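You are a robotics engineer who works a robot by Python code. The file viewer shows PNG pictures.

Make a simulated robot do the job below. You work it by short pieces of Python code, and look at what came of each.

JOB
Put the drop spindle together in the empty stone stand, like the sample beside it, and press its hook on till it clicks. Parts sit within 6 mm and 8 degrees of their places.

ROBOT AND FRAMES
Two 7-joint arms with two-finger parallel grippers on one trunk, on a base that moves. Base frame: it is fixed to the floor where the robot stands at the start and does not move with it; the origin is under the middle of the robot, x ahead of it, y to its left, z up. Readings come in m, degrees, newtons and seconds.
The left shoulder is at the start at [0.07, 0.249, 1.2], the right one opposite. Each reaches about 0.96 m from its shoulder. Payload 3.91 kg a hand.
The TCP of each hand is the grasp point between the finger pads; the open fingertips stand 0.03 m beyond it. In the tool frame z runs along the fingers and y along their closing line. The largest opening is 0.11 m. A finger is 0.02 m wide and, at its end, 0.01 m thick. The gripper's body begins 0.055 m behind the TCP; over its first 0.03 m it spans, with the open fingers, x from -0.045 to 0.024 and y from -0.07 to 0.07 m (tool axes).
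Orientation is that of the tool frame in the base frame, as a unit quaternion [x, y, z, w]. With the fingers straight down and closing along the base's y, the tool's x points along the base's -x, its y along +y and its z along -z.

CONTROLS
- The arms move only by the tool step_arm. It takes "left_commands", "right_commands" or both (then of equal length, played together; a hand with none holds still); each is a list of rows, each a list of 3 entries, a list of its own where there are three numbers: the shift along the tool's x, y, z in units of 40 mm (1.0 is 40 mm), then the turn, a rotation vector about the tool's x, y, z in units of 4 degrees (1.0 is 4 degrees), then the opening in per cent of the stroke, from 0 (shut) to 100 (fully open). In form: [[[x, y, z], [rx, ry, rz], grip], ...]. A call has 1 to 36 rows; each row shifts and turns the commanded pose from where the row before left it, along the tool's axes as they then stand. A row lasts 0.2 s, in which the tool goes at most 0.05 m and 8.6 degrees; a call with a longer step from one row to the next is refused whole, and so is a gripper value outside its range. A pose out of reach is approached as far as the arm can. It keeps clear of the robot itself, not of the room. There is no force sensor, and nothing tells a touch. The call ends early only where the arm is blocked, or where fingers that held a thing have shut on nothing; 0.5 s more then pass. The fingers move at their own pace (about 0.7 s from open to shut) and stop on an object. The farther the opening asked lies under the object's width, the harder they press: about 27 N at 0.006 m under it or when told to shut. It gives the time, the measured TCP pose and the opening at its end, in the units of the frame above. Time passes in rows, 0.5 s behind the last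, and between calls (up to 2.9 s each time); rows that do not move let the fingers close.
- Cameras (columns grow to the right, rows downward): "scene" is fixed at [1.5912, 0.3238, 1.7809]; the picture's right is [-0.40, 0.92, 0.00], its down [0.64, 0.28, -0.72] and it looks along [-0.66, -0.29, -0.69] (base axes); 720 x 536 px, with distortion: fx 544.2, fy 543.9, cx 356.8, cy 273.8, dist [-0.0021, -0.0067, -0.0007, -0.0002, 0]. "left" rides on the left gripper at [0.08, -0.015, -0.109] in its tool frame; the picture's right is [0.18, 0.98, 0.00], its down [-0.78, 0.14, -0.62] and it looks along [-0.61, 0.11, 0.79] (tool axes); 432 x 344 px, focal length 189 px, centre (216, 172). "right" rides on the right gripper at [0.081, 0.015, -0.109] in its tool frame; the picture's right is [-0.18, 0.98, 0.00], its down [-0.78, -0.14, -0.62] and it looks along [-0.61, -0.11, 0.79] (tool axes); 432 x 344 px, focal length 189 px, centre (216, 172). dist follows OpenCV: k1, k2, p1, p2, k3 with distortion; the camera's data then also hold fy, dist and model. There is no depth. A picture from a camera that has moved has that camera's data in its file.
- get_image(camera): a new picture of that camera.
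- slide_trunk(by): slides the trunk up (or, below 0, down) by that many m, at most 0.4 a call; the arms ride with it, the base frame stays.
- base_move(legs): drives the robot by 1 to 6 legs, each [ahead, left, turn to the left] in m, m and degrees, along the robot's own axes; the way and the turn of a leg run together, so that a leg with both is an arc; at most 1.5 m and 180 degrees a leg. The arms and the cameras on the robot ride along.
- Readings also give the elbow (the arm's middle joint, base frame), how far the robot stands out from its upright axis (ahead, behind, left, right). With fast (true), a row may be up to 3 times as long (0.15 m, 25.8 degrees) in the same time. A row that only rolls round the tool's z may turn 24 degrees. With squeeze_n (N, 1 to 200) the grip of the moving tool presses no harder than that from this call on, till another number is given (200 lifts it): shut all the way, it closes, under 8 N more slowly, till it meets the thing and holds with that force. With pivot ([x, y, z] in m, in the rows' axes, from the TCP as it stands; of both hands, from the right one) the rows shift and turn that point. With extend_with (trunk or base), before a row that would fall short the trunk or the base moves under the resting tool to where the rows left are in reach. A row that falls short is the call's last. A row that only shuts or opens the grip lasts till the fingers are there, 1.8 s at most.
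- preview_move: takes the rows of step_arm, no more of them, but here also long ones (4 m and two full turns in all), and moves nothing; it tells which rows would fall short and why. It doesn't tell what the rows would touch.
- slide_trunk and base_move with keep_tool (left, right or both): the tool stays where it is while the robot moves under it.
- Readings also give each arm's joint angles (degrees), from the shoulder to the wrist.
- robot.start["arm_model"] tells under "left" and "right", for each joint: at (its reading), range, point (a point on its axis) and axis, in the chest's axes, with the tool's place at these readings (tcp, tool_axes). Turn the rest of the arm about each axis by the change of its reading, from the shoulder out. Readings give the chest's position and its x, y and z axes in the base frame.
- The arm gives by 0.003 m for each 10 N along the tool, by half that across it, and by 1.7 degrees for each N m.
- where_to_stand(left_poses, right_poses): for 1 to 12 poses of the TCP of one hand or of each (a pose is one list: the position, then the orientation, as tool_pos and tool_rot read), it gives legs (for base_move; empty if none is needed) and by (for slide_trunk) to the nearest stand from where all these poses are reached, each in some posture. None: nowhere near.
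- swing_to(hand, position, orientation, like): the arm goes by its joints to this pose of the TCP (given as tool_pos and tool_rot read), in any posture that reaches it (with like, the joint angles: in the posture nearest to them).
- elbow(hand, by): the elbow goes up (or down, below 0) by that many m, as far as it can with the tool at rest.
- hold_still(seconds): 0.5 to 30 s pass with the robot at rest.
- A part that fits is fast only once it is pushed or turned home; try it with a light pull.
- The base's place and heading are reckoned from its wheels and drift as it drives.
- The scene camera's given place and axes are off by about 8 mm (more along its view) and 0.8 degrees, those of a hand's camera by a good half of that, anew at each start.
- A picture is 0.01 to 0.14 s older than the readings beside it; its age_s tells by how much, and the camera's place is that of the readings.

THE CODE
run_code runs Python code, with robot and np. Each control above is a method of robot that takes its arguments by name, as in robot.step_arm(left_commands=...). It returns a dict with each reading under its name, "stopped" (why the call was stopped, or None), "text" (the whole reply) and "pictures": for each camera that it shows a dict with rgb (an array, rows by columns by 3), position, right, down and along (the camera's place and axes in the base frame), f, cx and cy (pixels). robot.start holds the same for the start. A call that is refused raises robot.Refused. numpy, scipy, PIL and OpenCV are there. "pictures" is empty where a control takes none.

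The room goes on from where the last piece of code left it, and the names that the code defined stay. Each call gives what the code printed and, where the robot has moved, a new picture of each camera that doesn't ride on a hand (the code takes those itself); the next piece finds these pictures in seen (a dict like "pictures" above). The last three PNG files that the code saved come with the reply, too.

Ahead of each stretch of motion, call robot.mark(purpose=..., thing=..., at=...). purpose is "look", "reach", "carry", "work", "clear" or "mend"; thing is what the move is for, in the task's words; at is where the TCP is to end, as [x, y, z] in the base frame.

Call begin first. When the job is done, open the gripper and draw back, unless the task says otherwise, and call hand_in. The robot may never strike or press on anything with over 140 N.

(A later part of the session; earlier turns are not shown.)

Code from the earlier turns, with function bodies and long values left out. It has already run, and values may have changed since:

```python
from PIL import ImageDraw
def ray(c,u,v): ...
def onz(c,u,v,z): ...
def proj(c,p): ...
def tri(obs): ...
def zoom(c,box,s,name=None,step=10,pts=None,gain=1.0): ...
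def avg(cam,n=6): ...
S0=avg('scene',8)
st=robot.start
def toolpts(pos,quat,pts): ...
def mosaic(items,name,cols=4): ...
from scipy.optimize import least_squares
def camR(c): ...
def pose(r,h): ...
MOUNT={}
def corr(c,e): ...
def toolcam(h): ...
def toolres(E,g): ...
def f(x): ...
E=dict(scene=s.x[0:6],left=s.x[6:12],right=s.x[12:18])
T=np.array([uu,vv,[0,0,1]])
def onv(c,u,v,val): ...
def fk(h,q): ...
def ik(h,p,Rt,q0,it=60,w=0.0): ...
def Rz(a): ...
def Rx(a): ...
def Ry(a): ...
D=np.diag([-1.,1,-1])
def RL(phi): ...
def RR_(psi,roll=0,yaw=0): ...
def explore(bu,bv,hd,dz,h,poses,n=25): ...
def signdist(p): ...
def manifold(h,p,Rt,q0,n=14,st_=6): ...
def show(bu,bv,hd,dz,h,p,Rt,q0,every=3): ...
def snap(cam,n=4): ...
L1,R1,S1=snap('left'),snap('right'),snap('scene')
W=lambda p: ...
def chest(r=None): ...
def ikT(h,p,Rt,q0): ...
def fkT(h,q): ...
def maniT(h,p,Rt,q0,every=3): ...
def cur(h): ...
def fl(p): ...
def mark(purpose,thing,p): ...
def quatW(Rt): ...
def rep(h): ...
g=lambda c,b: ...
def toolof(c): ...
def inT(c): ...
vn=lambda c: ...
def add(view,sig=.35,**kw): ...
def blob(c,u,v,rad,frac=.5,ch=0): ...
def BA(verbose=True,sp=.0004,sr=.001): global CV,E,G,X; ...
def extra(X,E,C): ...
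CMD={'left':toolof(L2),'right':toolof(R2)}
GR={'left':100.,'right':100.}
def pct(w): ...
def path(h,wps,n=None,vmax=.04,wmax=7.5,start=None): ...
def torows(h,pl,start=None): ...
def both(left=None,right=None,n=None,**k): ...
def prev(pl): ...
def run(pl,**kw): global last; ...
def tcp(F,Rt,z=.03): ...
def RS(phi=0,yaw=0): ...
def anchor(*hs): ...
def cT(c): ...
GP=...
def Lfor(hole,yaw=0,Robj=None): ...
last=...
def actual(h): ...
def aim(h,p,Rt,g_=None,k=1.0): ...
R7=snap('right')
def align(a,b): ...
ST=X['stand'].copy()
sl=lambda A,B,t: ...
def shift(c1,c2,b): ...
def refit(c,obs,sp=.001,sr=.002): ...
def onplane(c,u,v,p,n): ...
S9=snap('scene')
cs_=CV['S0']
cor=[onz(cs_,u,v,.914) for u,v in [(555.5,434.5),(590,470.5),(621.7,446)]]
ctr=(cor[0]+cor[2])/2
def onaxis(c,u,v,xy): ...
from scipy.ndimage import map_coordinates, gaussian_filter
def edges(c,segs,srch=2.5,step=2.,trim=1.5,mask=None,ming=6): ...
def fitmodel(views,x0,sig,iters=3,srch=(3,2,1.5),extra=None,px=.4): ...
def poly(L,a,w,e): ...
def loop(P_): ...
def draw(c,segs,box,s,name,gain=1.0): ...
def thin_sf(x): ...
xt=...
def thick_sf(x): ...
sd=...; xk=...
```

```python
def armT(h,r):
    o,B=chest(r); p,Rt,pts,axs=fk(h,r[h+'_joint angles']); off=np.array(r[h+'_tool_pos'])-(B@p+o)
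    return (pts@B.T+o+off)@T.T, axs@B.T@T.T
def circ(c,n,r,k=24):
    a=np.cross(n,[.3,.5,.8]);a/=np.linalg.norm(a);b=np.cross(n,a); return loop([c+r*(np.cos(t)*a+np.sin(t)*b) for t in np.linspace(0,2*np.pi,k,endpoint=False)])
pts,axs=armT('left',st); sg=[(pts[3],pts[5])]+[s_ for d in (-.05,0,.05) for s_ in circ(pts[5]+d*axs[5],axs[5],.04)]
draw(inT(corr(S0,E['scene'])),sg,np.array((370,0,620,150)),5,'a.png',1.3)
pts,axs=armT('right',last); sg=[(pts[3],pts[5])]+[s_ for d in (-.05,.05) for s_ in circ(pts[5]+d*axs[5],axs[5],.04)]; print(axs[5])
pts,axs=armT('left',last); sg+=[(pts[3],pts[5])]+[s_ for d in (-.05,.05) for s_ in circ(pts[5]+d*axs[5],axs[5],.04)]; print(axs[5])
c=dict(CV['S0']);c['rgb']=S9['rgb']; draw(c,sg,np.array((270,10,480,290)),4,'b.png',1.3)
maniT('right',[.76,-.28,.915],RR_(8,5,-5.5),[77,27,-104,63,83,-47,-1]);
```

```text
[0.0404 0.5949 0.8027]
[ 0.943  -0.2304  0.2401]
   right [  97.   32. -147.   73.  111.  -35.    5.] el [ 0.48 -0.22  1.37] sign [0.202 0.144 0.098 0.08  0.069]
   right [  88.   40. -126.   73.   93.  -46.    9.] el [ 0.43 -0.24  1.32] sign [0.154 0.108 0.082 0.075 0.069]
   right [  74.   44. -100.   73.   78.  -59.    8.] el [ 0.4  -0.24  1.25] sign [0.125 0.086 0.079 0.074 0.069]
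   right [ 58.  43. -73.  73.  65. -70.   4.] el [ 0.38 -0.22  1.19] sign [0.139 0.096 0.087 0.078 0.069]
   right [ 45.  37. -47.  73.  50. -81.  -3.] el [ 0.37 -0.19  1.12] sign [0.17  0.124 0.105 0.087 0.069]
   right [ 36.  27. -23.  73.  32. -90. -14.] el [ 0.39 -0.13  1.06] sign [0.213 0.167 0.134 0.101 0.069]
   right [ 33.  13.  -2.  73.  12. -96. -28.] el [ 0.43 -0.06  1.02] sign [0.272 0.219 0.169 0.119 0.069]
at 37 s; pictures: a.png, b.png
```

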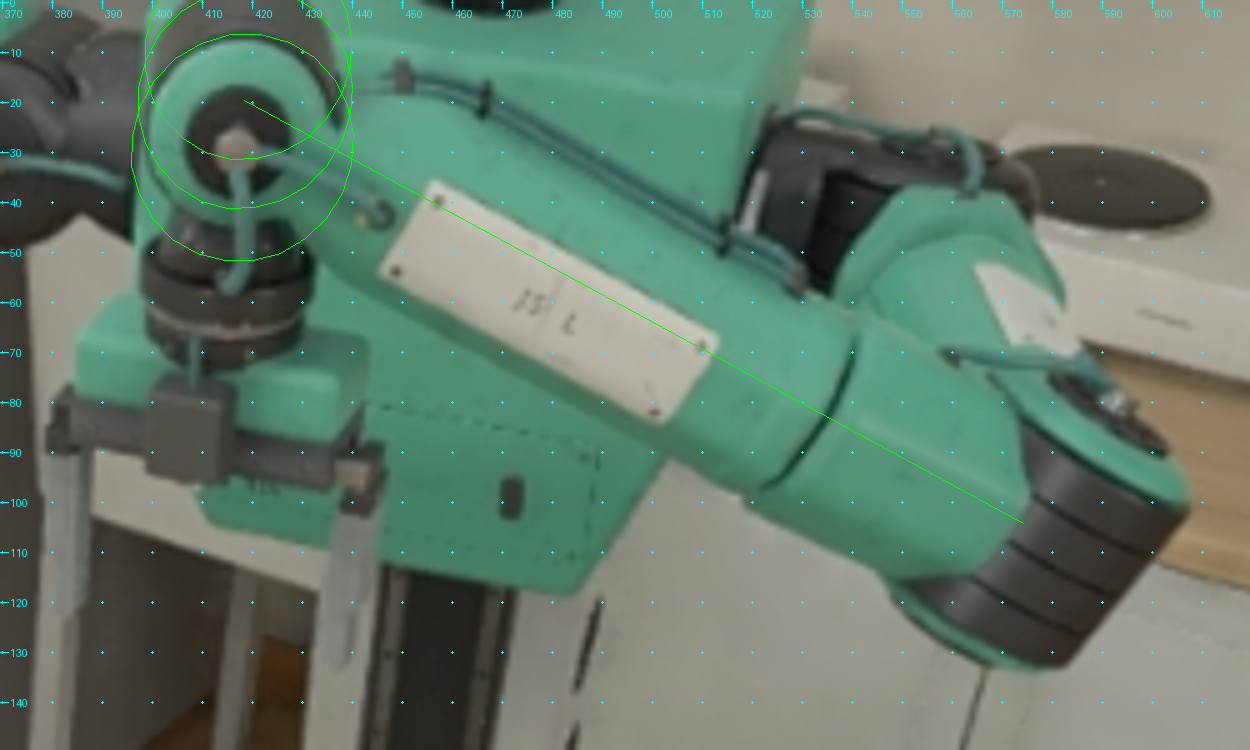

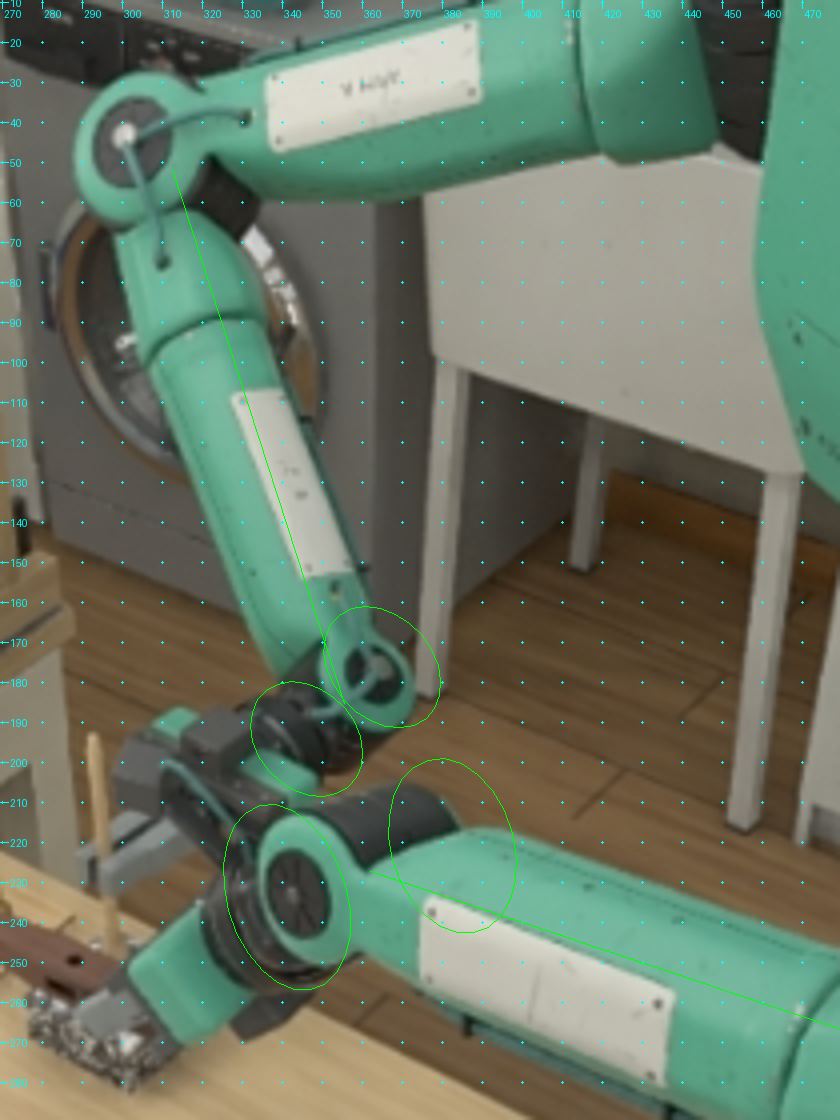

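```python
Ch=np.array([.80,-.10,1.10]); pLa,RLa=Lfor(Ch)
for off,dz in [(.05,0),(.05,-.03),(0.,-.03),(0,-.06)]:
    pR_=tcp(Ch+[-off,0,-.012+dz],RR_(0)); print(off,dz)
    prev(dict(left=[(pLa,RLa,0)]*4,right=[(CMD['right'][0]-[.06,0,0],CMD['right'][1],25),(pR_-[.1,0,0],RR_(0),12),(pR_-[.03,0,0],RR_(0),12),(pR_,RR_(0),12)]))
axn=Rz(xt[3])@[1,0,0]; nn=Rz(xt[3])@[0,1,0]
RT=RR_(0,5,xt[3]); Ft=np.r_[xt[:2],.8838+.0025]-.05*axn+.004*nn; pt=tcp(Ft,RT); pre=pt-.045*RT[:,2]+[0,.006,0]
p0,R0_=CMD['right']
rel=[(p0+[0,0,.003],R0_,0),(p0+[0,0,.003],R0_,pct(.032))]
GR['right']=pct(.032)
pl=dict(right=rel+path('right',[(p0+[0,0,.008]-.035*R0_[:,2],R0_,None),([.725,-.13,1.01],sl(R0_,RT,.6),None),(pre+[-.005,.035,.02],RT,None),(pre,RT,None)],start=rel[-1][:2]))
q=np.array(last['right_joint angles'])
for p,Rt,g_ in pl['right']:
    q,e_=ikT('right',p,Rt,q); pts=fkT('right',q)[2]
    print(np.round(p+.03*Rt[:,2],3),'cam',np.round(p+Rt@MOUNT['right'][0],3),np.round(q),np.round(pts[3],2),round(signdist(np.linspace(pts[3],pts[5],8)).min(),3),round((p+GP[:-2]@Rt.T)[:,1].min(),3))
ok=prev(pl)
```

```text
0.05 0
preview 4 every row is in reach
0.05 -0.03
preview 4 every row is in reach
0.0 -0.03
preview 4 every row is in reach
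0 -0.06
preview 4 every row is in reach
[0.798 0.002 1.005] cam [0.662 0.029 0.923] [  69.   40. -124.  113.  -54.  -69.  127.] [ 0.41 -0.23  1.22] 0.119 -0.046
[0.798 0.002 1.005] cam [0.662 0.029 0.923] [  69.   40. -124.  113.  -54.  -69.  127.] [ 0.41 -0.23  1.22] 0.119 -0.046
[0.78  0.004 1.007] cam [0.643 0.031 0.926] [  69.   42. -125.  115.  -56.  -70.  126.] [ 0.4  -0.23  1.22] 0.122 -0.044
[0.763 0.005 1.009] cam [0.623 0.032 0.932] [  69.   44. -126.  118.  -55.  -70.  124.] [ 0.39 -0.24  1.23] 0.126 -0.044
[ 0.76  -0.002  1.005] cam [0.612 0.026 0.947] [  73.   46. -126.  121.  -46.  -65.  121.] [ 0.38 -0.24  1.24] 0.13 -0.05
[ 0.757 -0.016  1.001] cam [0.603 0.013 0.962] [  77.   47. -127.  123.  -36.  -60.  117.] [ 0.37 -0.25  1.27] 0.14 -0.064
[ 0.754 -0.036  0.998] cam [ 0.597 -0.005  0.979] [  82.   49. -129.  124.  -26.  -55.  113.] [ 0.37 -0.26  1.29] 0.146 -0.083
[ 0.752 -0.059  0.995] cam [ 0.593 -0.027  0.996] [  89.   50. -132.  123.  -15.  -49.  109.] [ 0.36 -0.26  1.32] 0.156 -0.106
[ 0.749 -0.083  0.992] cam [ 0.592 -0.051  1.013] [  96.   50. -136.  122.   -3.  -43.  103.] [ 0.36 -0.26  1.35] 0.162 -0.131
[ 0.746 -0.108  0.989] cam [ 0.594 -0.074  1.03 ] [ 103.   48. -141.  119.   10.  -37.   98.] [ 0.37 -0.25  1.39] 0.171 -0.155
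[ 0.743 -0.13   0.986] cam [ 0.597 -0.096  1.047] [ 109.   44. -147.  116.   25.  -31.   90.] [ 0.39 -0.24  1.42] 0.18 -0.178
[ 0.741 -0.149  0.983] cam [ 0.605 -0.115  1.062] [ 111.   43. -147.  112.   46.  -29.   71.] [ 0.4  -0.24  1.43] 0.177 -0.198
[ 0.744 -0.168  0.978] cam [ 0.619 -0.134  1.074] [ 111.   41. -147.  106.   67.  -30.   53.] [ 0.41 -0.23  1.44] 0.168 -0.217
[ 0.748 -0.188  0.971] cam [ 0.636 -0.153  1.082] [ 111.   37. -147.   99.   86.  -33.   36.] [ 0.43 -0.23  1.44] 0.156 -0.237
[ 0.752 -0.21   0.962] cam [ 0.656 -0.175  1.087] [ 108.   34. -146.   91.  100.  -40.   23.] [ 0.45 -0.22  1.43] 0.138 -0.259
[ 0.755 -0.234  0.952] cam [ 0.675 -0.2    1.088] [ 105.   32. -144.   82.  108.  -48.   13.] [ 0.47 -0.21  1.41] 0.115 -0.285
[ 0.758 -0.258  0.94 ] cam [ 0.681 -0.224  1.077] [ 102.   32. -143.   76.  110.  -49.    8.] [ 0.48 -0.21  1.4 ] 0.091 -0.309
[ 0.76  -0.272  0.931] cam [ 0.683 -0.238  1.068] [ 100.   32. -142.   73.  111.  -50.    6.] [ 0.48 -0.21  1.39] 0.077 -0.323
preview 18 every row is in reach
at 37 s; pictures: scene
```

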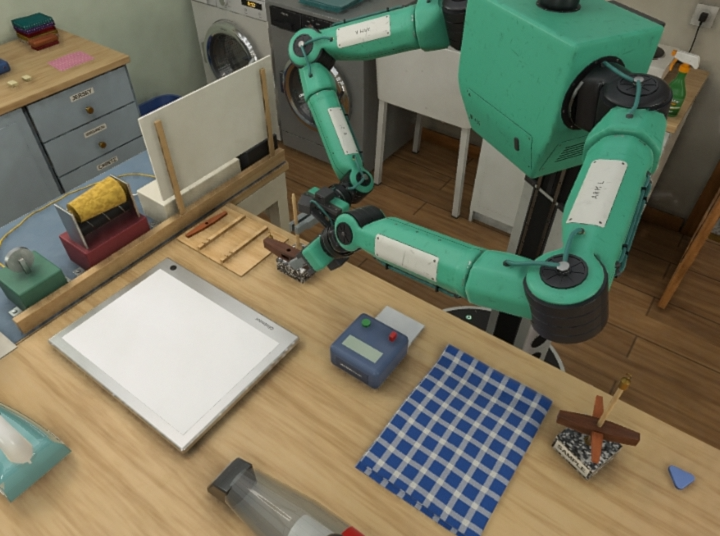

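```python
rows=pl['right']
mark('clear','shaft of the spindle',rows[3][0])
if run(dict(right=rows[:4])):
    mark('reach','thin arm of the spindle',pre)
    run(both(right=[([.725,-.13,1.01],sl(R0_,RT,.6),None),(pre+[-.005,.035,.02],RT,None),(pre,RT,None)]))
R10=snap('right');L10=snap('left');S10=snap('scene')
zoom(R10,(0,0,432,240),3,'a.png',step=20);zoom(L10,(0,0,432,240),3,'b.png',step=20)
draw(cT(R10),thin_sf(xt),np.array((130,60,330,215)),6,'c.png')
```

```text
right p [0.7325 0.0061 1.0097] x [-0.0282 -0.0019 -0.9996] z [ 0.9958 -0.0877 -0.0279] w 0.0315 q [66.8, 45.0, -122.5, 118.9, -55.3, -68.2, 121.9] el [ 0.372 -0.239  1.216] stopped None trunk 1.3412
   cam-cmd mm [-0.7 -0.9 -0.1] deg [-0.1   0.08  0.25] read-cmd [-0.4 -1.3  0.4]
right p [ 0.7626 -0.2714  0.9612] x [-0.9957  0.0925 -0.0018] z [-0.0064 -0.0885 -0.9961] w 0.0315 q [91.5, 39.0, -122.8, 74.6, 94.7, -60.3, 9.9] el [ 0.436 -0.241  1.336] stopped None trunk 1.3392
   cam-cmd mm [ 0.5 -2.  -0.1] deg [-0.06  0.04  0.13] read-cmd [ 2.2 -1.7  0.2]
at 42 s; pictures: scene, a.png, b.png, c.png
```

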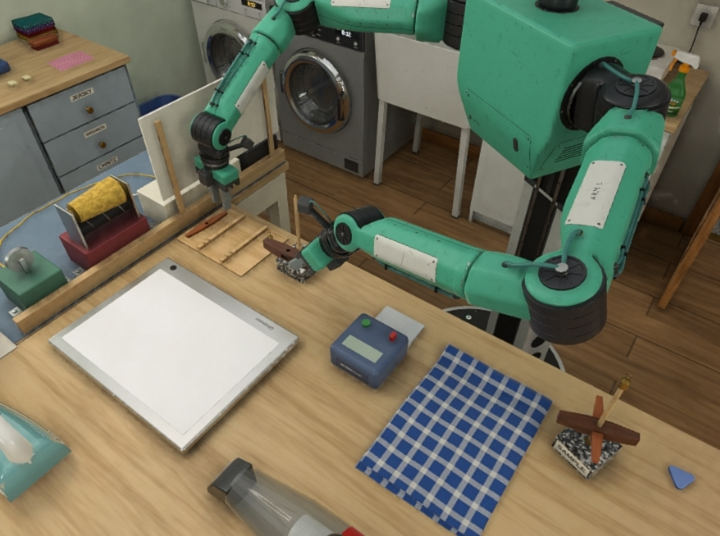

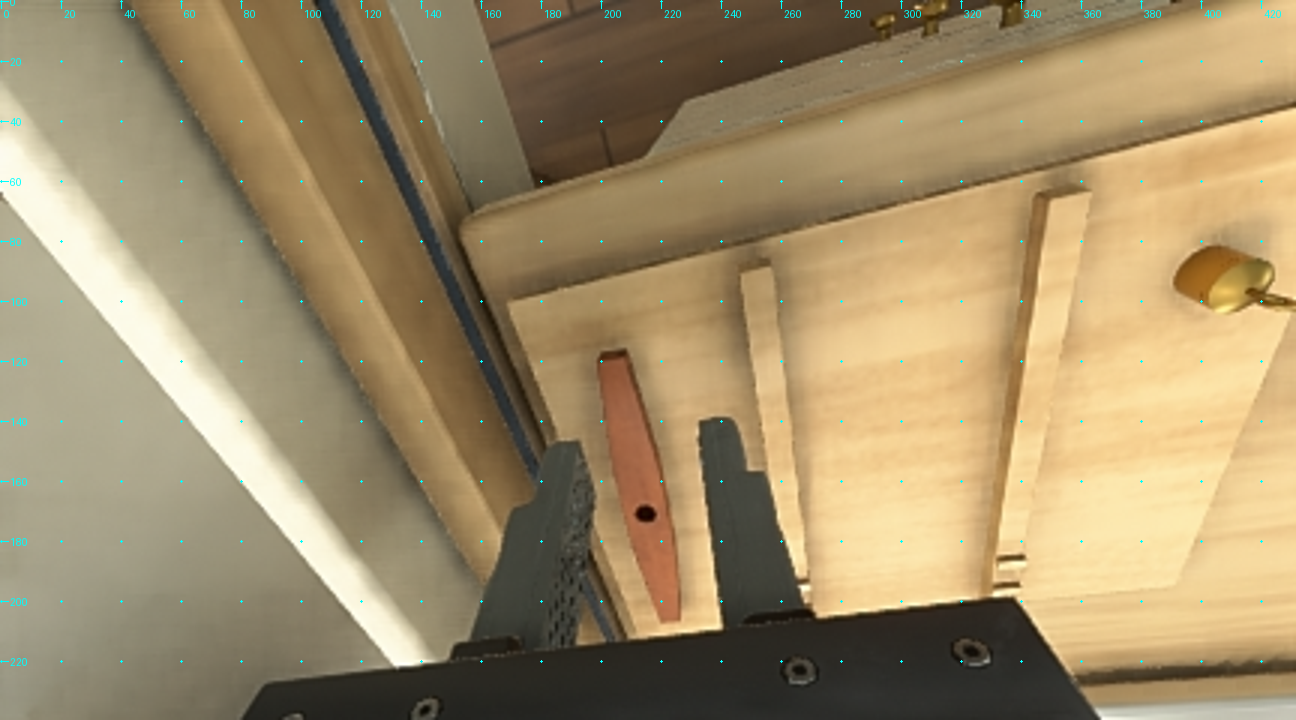

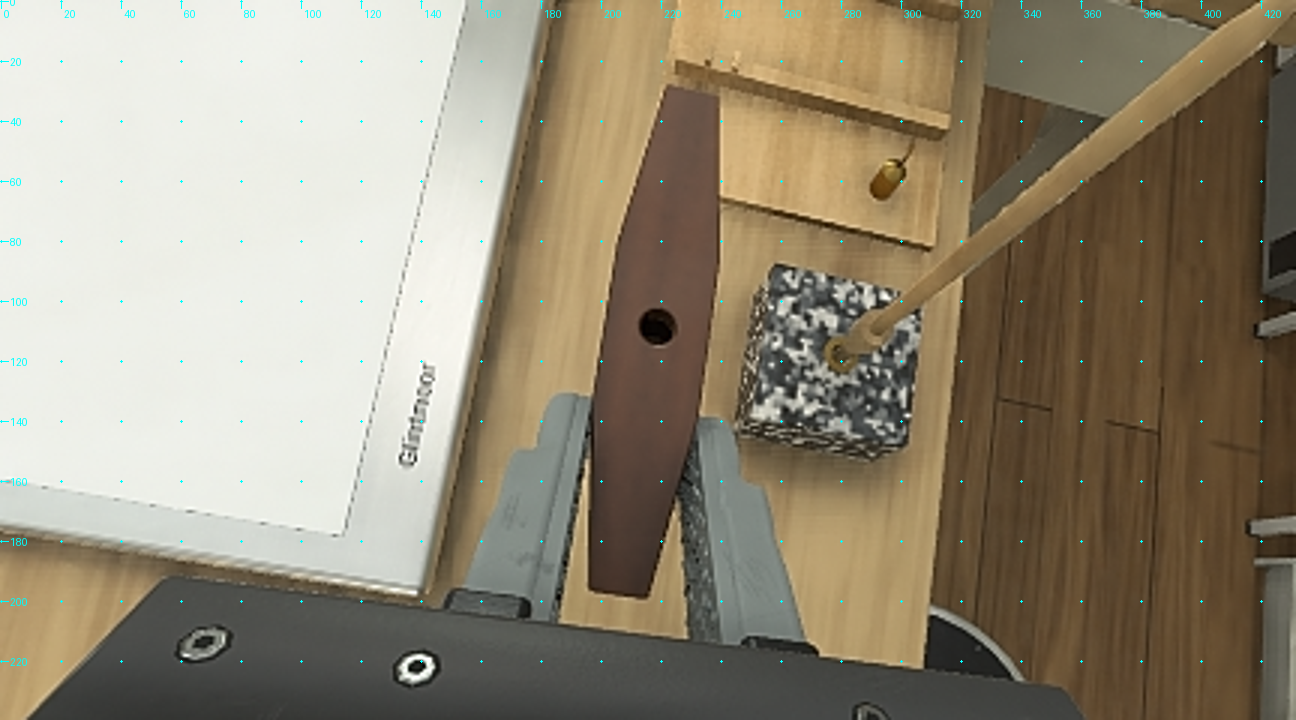

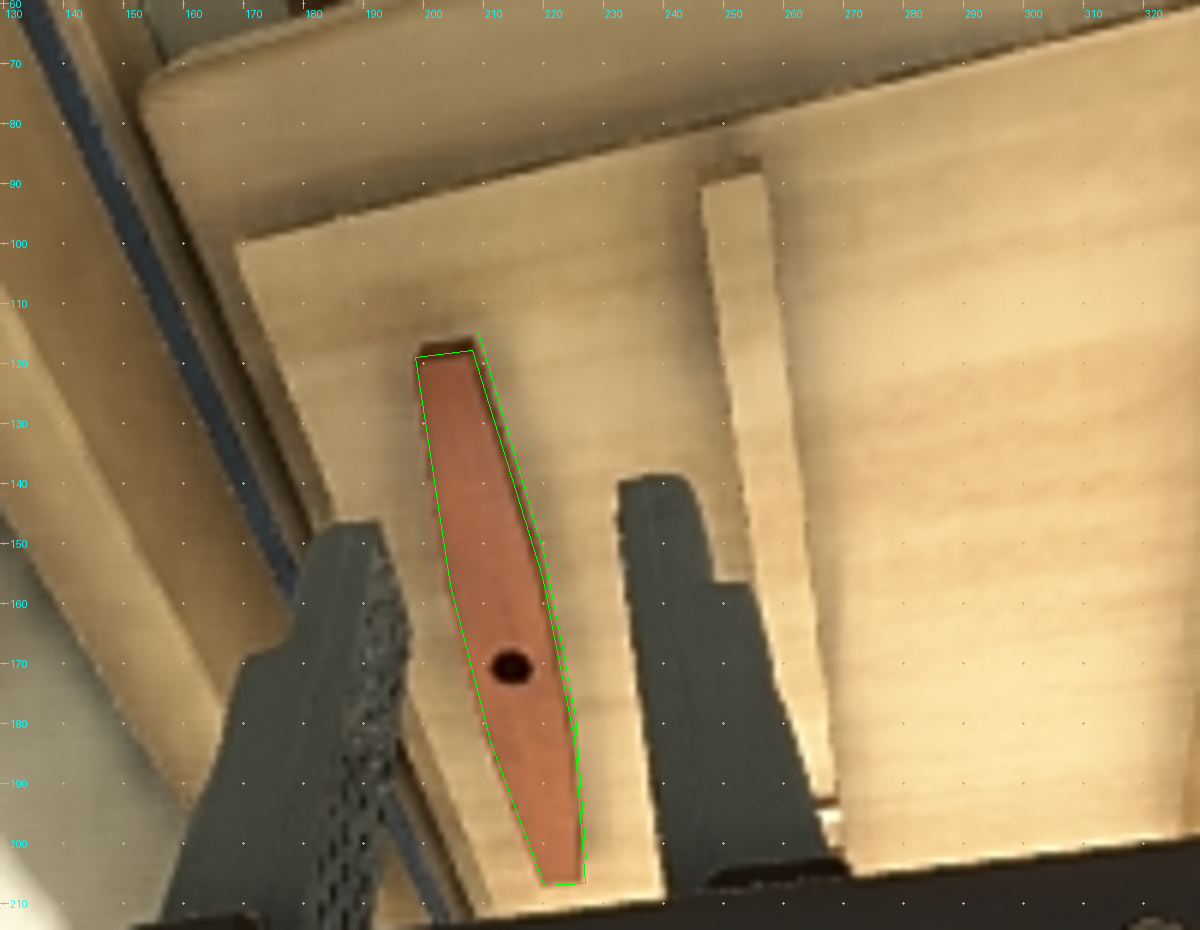

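```python
c=cT(R10); print('sign',onz(c,0,64,.979),onz(c,131,221,.979))
x2,sd=fitmodel([(c,lambda x:thin_sf(np.r_[x,xt[4:]])[:8],None)],xt[:4],[.002,.002,.002,2]); print(x2,sd,onz(c,*blob(R10,214.7,170.7,4.8)[:2],.8916))
Ft=np.r_[xt[:2],.8838+.003]-.05*axn+.004*nn; pt=tcp(Ft,RT)
w=aim('right',pt,RT,pct(.0315),k=.7); print(w[0],pt)
pl=both(right=[w],vmax=.015); pl['right'].append((w[0]-[0,0,.0005],w[1],0))
mark('reach','thin arm of the spindle',pt)
if abs(x2[2]-.8916)<.002:
    run(pl); R11=snap('right'); print(toolof(R11), toolof(R11)[0]+.03*toolof(R11)[1][:,2])
    draw(cT(R11),thin_sf(xt),np.array((150,90,290,215)),8,'c.png')
```

```text
sign [ 0.666  -0.3433  0.979 ] [ 0.7809 -0.3457  0.979 ]
fit n [97] med px 0.19
blob 214.8 170.84 d 6.05
[ 0.7992 -0.2879  0.9015 -5.8489] [0.0004 0.0003 0.0009 0.1008] [ 0.8096 -0.2918  0.8916]
[ 0.7597 -0.2781  0.9168] [ 0.7601 -0.2796  0.9167]
at 42 s; pictures: none, as the robot has not moved
```

```python
def sil(x):
    P_=np.c_[poly(*xt[4:8]),np.zeros(8)]@Rz(x[3]).T+x[:3]; Bt=P_-[0,0,.0078]
    return loop(P_)[:4]+[(Bt[4],Bt[5]),(Bt[5],Bt[6]),(Bt[6],Bt[7]),(Bt[7],Bt[0])]
x2,sd=fitmodel([(c,sil,None)],xt[:4],[.002,.002,.002,2],srch=(1.5,1.2,1.2)); print(x2,sd)
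print('rail ends',onz(c,251.6,89.3,.8935),onz(c,355.7,64.3,.8935),X['rail1'],X['rail2'])
if abs(x2[2]-.8916)<.0025:
    run(pl); R11=snap('right'); print(toolof(R11), toolof(R11)[0]+.03*toolof(R11)[1][:,2])
    draw(cT(R11),thin_sf(xt),np.array((150,90,290,215)),8,'c.png')
```

```text
fit n [93] med px 0.13
[ 0.8099 -0.2919  0.8916 -5.517 ] [0.0004 0.0002 0.0007 0.0998]
rail ends [ 0.7285 -0.2354  0.8935] [ 0.73   -0.1562  0.8935] [ 0.7263 -0.2369  0.8906] [ 0.7301 -0.155   0.8922]
right p [ 0.7628 -0.2742  0.9246] x [-0.9957  0.0926  0.0001] z [-0.0072 -0.0766 -0.997 ] w 0.0 q [87.0, 36.9, -122.8, 69.1, 96.1, -57.2, 6.8] el [ 0.449 -0.229  1.313] stopped None trunk 1.3411
   cam-cmd mm [2.7 3.3 7.7] deg [0.68 0.03 0.41] read-cmd [3.1 3.9 8.3]
(array([ 0.7624, -0.2748,  0.924 ]), array([[-0.9959,  0.0904, -0.008 ],
       [ 0.0907,  0.9931, -0.0742],
       [ 0.0012, -0.0747, -0.9972]])) [ 0.7621 -0.277   0.8941]
at 44 s; pictures: scene, c.png
```

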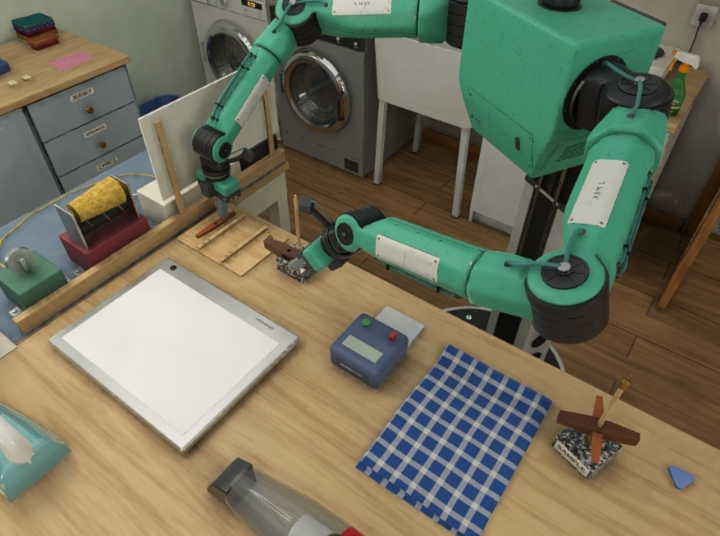

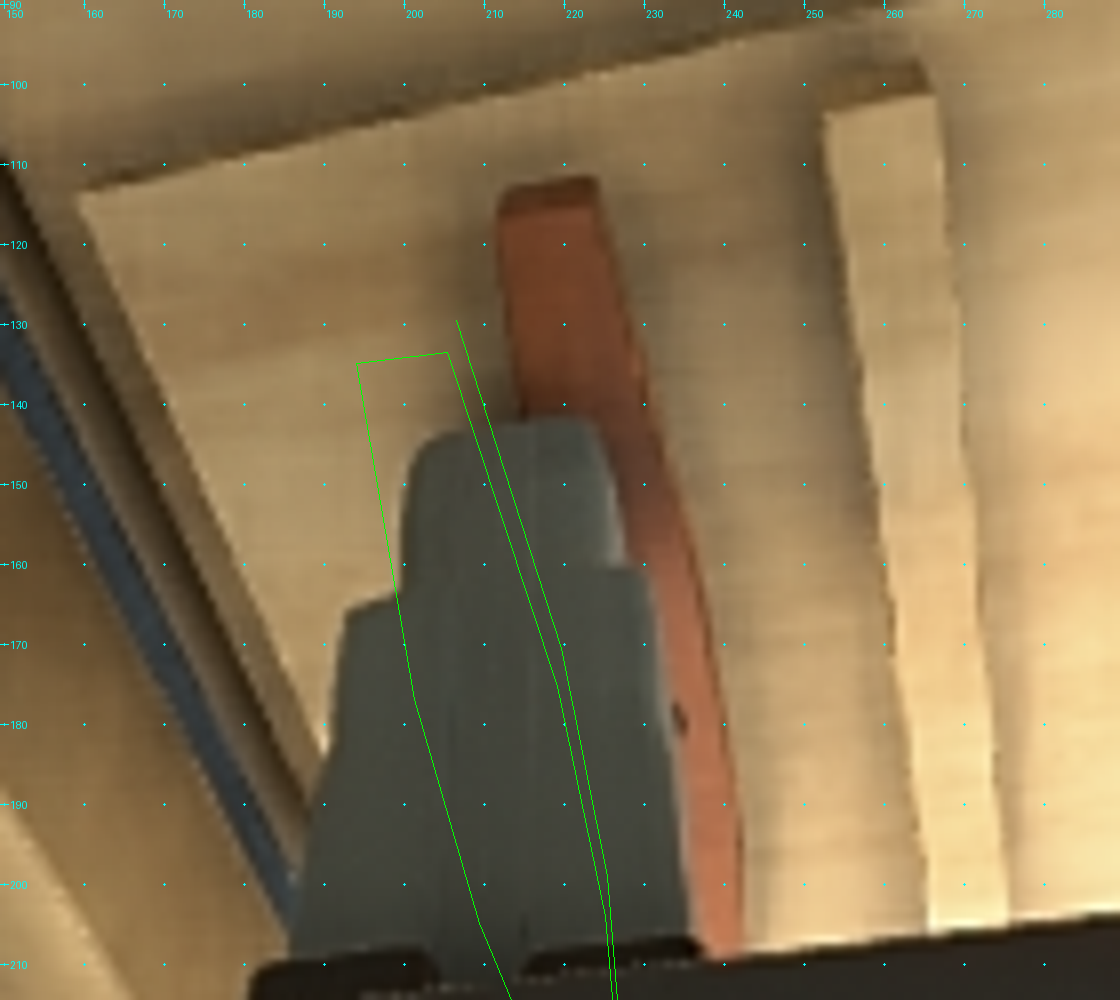

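```python
c=cT(R11); e0=(onz(c,211.6,116.7,.8916)+onz(c,224.3,115,.8916))/2; print(e0)
p0,R0_=CMD['right']; RT=RR_(0,0,-5.5)
pre=np.r_[e0[:2],0]+[.016,.001,.9395]
mark('mend','thin arm of the spindle',pre)
run(dict(right=[(p0+[.002,.003,.014],R0_,0),(p0+[0,.005,.022],sl(R0_,RT,.4),0),(pre,RT,pct(.036)),(pre,RT,pct(.036))]))
R12=snap('right'); c=cT(R12)
x0=np.r_[e0+.065*axn,-5.5]
x2,sd=fitmodel([(c,sil,lambda p:p[1]>206)],x0,[.003,.003,.0005,3],srch=(3,1.5,1.2)); print(x2,sd)
draw(c,sil(x2),np.array((150,90,290,215)),8,'c.png')
```

```text
[ 0.7329 -0.2661  0.8916]
right p [ 0.7501 -0.2666  0.9391] x [-0.9954  0.0962  0.0026] z [-0.0022  0.0039 -1.    ] w 0.0359 q [87.8, 40.4, -120.5, 72.8, 98.7, -59.1, 5.0] el [ 0.427 -0.243  1.319] stopped None trunk 1.3408
   cam-cmd mm [ 0.6 -2.3 -1.7] deg [0.29 0.26 0.07] read-cmd [ 1.2 -1.5 -0.4]
fit n [86] med px 0.15
[ 0.7965 -0.2722  0.8918 -3.7354] [0.0003 0.0001 0.0006 0.1147]
at 46 s; pictures: scene, c.png
```

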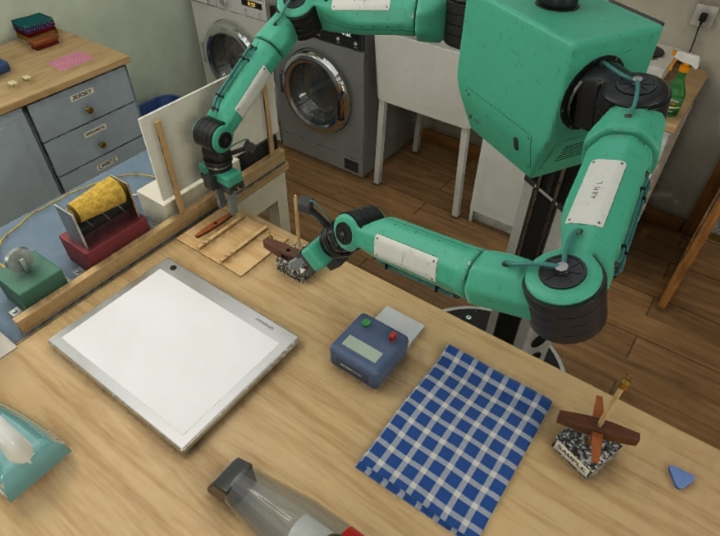

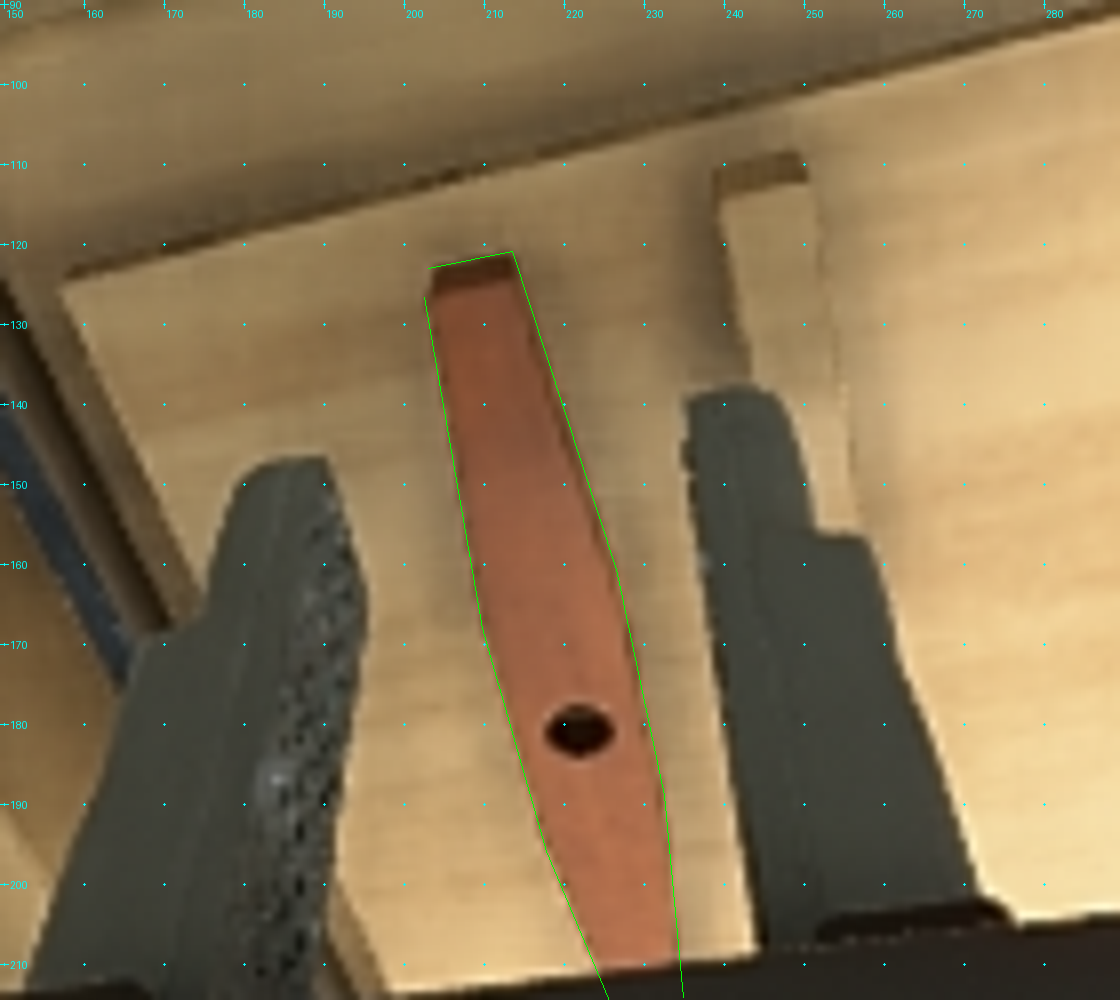

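```python
xt2=x2.copy(); axn=Rz(xt2[3])@[1,0,0]; nn=Rz(xt2[3])@[0,1,0]; RT=RR_(0,0,xt2[3])
Ft=np.r_[xt2[:2],.8853]-.049*axn; pt=tcp(Ft,RT)
w=aim('right',pt,RT,pct(.030),k=.5)
mark('reach','thin arm of the spindle',pt)
pl=both(right=[w],vmax=.015); pl['right']=[(p,Rt,pct(.030)) for p,Rt,g_ in pl['right']]
run(pl); pa,Ra=actual('right'); dF=pa+.03*Ra[:,2]-Ft; print(dF)
if abs(dF[2])<.0013 and abs(dF[1])<.003:
    run(dict(right=[(w[0],w[1],0)]))
R13=snap('right'); pa,Ra=toolof(R13); print(pa+.03*Ra[:,2])
draw(cT(R13),sil(xt2),np.array((150,90,290,215)),8,'c.png')
```

```text
right p [ 0.7473 -0.2692  0.9149] x [-0.9977  0.068   0.0042] z [-0.0041  0.0017 -1.    ] w 0.0301 q [86.2, 39.5, -121.7, 71.0, 99.2, -56.7, 2.7] el [ 0.433 -0.239  1.309] stopped None trunk 1.3404
   cam-cmd mm [-0.5 -1.4 -1.7] deg [ 0.32  0.29 -0.15] read-cmd [-0.  -1.3 -1.2]
[-0.0009 -0.0002 -0.0009]
right p [ 0.7475 -0.2692  0.9147] x [-0.9975  0.07   -0.0026] z [ 0.0023 -0.0038 -1.    ] w 0.0135 q [86.2, 39.5, -121.8, 71.2, 98.7, -56.4, 3.2] el [ 0.433 -0.241  1.309] stopped None trunk 1.3404
   cam-cmd mm [ 0.3 -1.3 -0.2] deg [-0.13  0.08 -0.06] read-cmd [ 0.2 -1.4 -1.4]
[ 0.7476 -0.2694  0.886 ]
at 48 s; pictures: scene, c.png
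```

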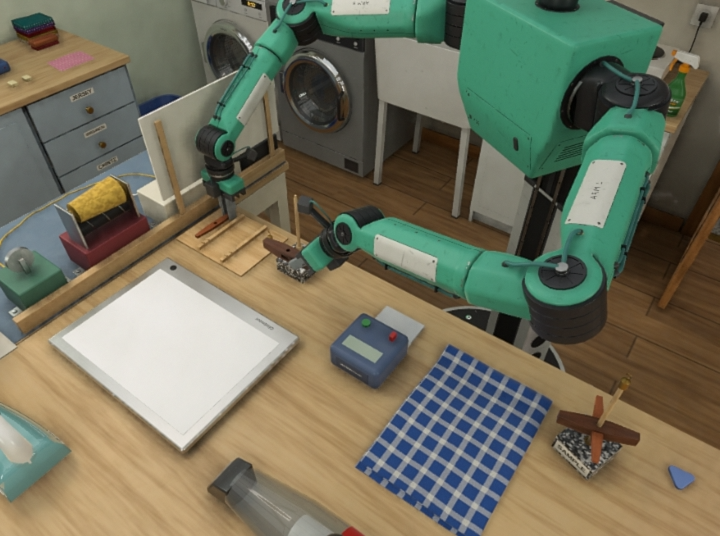

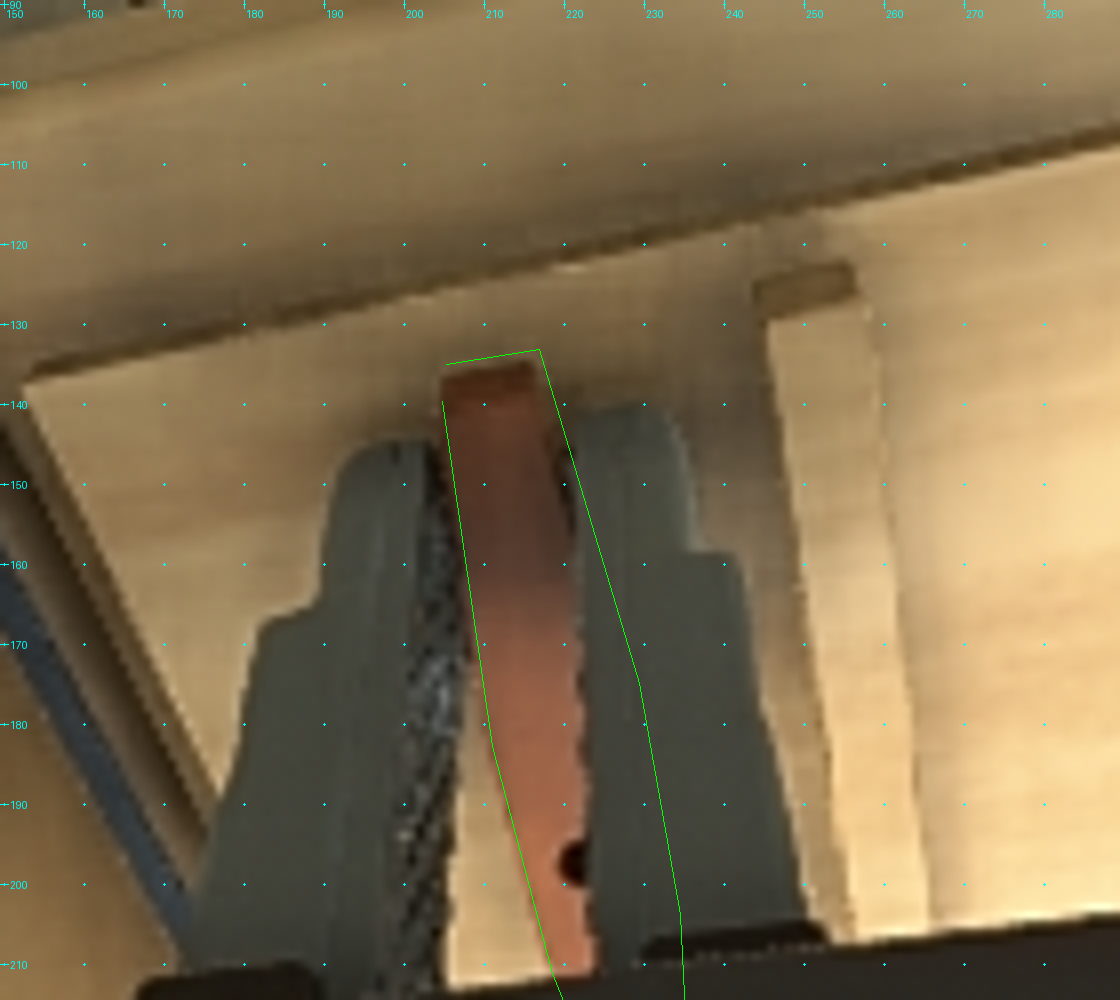

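```python
ctr_=corr(toolcam('right'),E['right']); ctl_=corr(toolcam('left'),E['left'])
def tc(c): d=dict(ctr_ if c['cam']=='right' else ctl_); d['rgb']=c['rgb']; return d
print('in hand',onz(ctr_,222.8,197.2,.0235),onz(ctr_,210.3,139.8,.0235),onz(ctr_,210.3,135.7,.0313))
THIN=(np.array([-.0495,0,.0235]),D.copy())
def Rfor(hole,Robj=np.eye(3)):
    Rt=Robj@THIN[1].T; return np.array(hole,float)-Rt@THIN[0],Rt
Ch=np.array([.83,-.005,1.14]); pLa,RLa=Lfor(Ch)
pRa,RRa=Rfor(Ch+[-.088,0,-.007])
p0,R0_=CMD['right']; pl0,Rl0=CMD['left']
pl=both(left=[(pl0+[-.005,-.005,.075],Rl0,0),(pLa-[-.0005,.002,.002],RLa,0)],right=[(p0+[0,.003,.035],R0_,0),([.715,-.15,1.07],RRa,0),(pRa+[0,.001,0],RRa,0)],vmax=.035)
mark('carry','thin arm of the spindle',pRa)
if prev(pl): run(pl)
R14=snap('right');L14=snap('left',8);S14=snap('scene')
zoom(R14,(0,0,432,240),3,'a.png',step=20);zoom(L14,(170,0,432,230),5,'b.png'); zoom(R14,(150,90,290,215),8,'c.png')
```

```text
in hand [-0.0485 -0.0005  0.0235] [ 0.0155 -0.0002  0.0235] [ 0.0151 -0.0005  0.0313]
preview 13 every row is in reach
left p [0.829  0.0387 1.1446] x [ 0.0031 -0.7143  0.6998] z [ 0.0111 -0.6998 -0.7143] w 0.0246 q [86.0, 28.8, -94.0, 108.8, -117.0, 45.2, 31.1] el [0.937 0.525 1.316] stopped None trunk 1.34
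   cam-cmd mm [-1.5  1.8  2.3] deg [0.14 0.02 0.05] read-cmd [-1.   1.   0.9]
right p [ 0.6919 -0.005   1.1582] x [-1.     -0.0024  0.0082] z [-0.0082  0.0011 -1.    ] w 0.0135 q [113.1, 39.4, -115.7, 119.0, 101.0, -72.7, 43.0] el [ 0.416 -0.23   1.458] stopped None trunk 1.34
   cam-cmd mm [-1.8 -0.9  1.8] deg [0.1  0.39 0.12] read-cmd [-0.6 -1.   1.7]
at 51 s; pictures: scene, a.png, b.png, c.png
```

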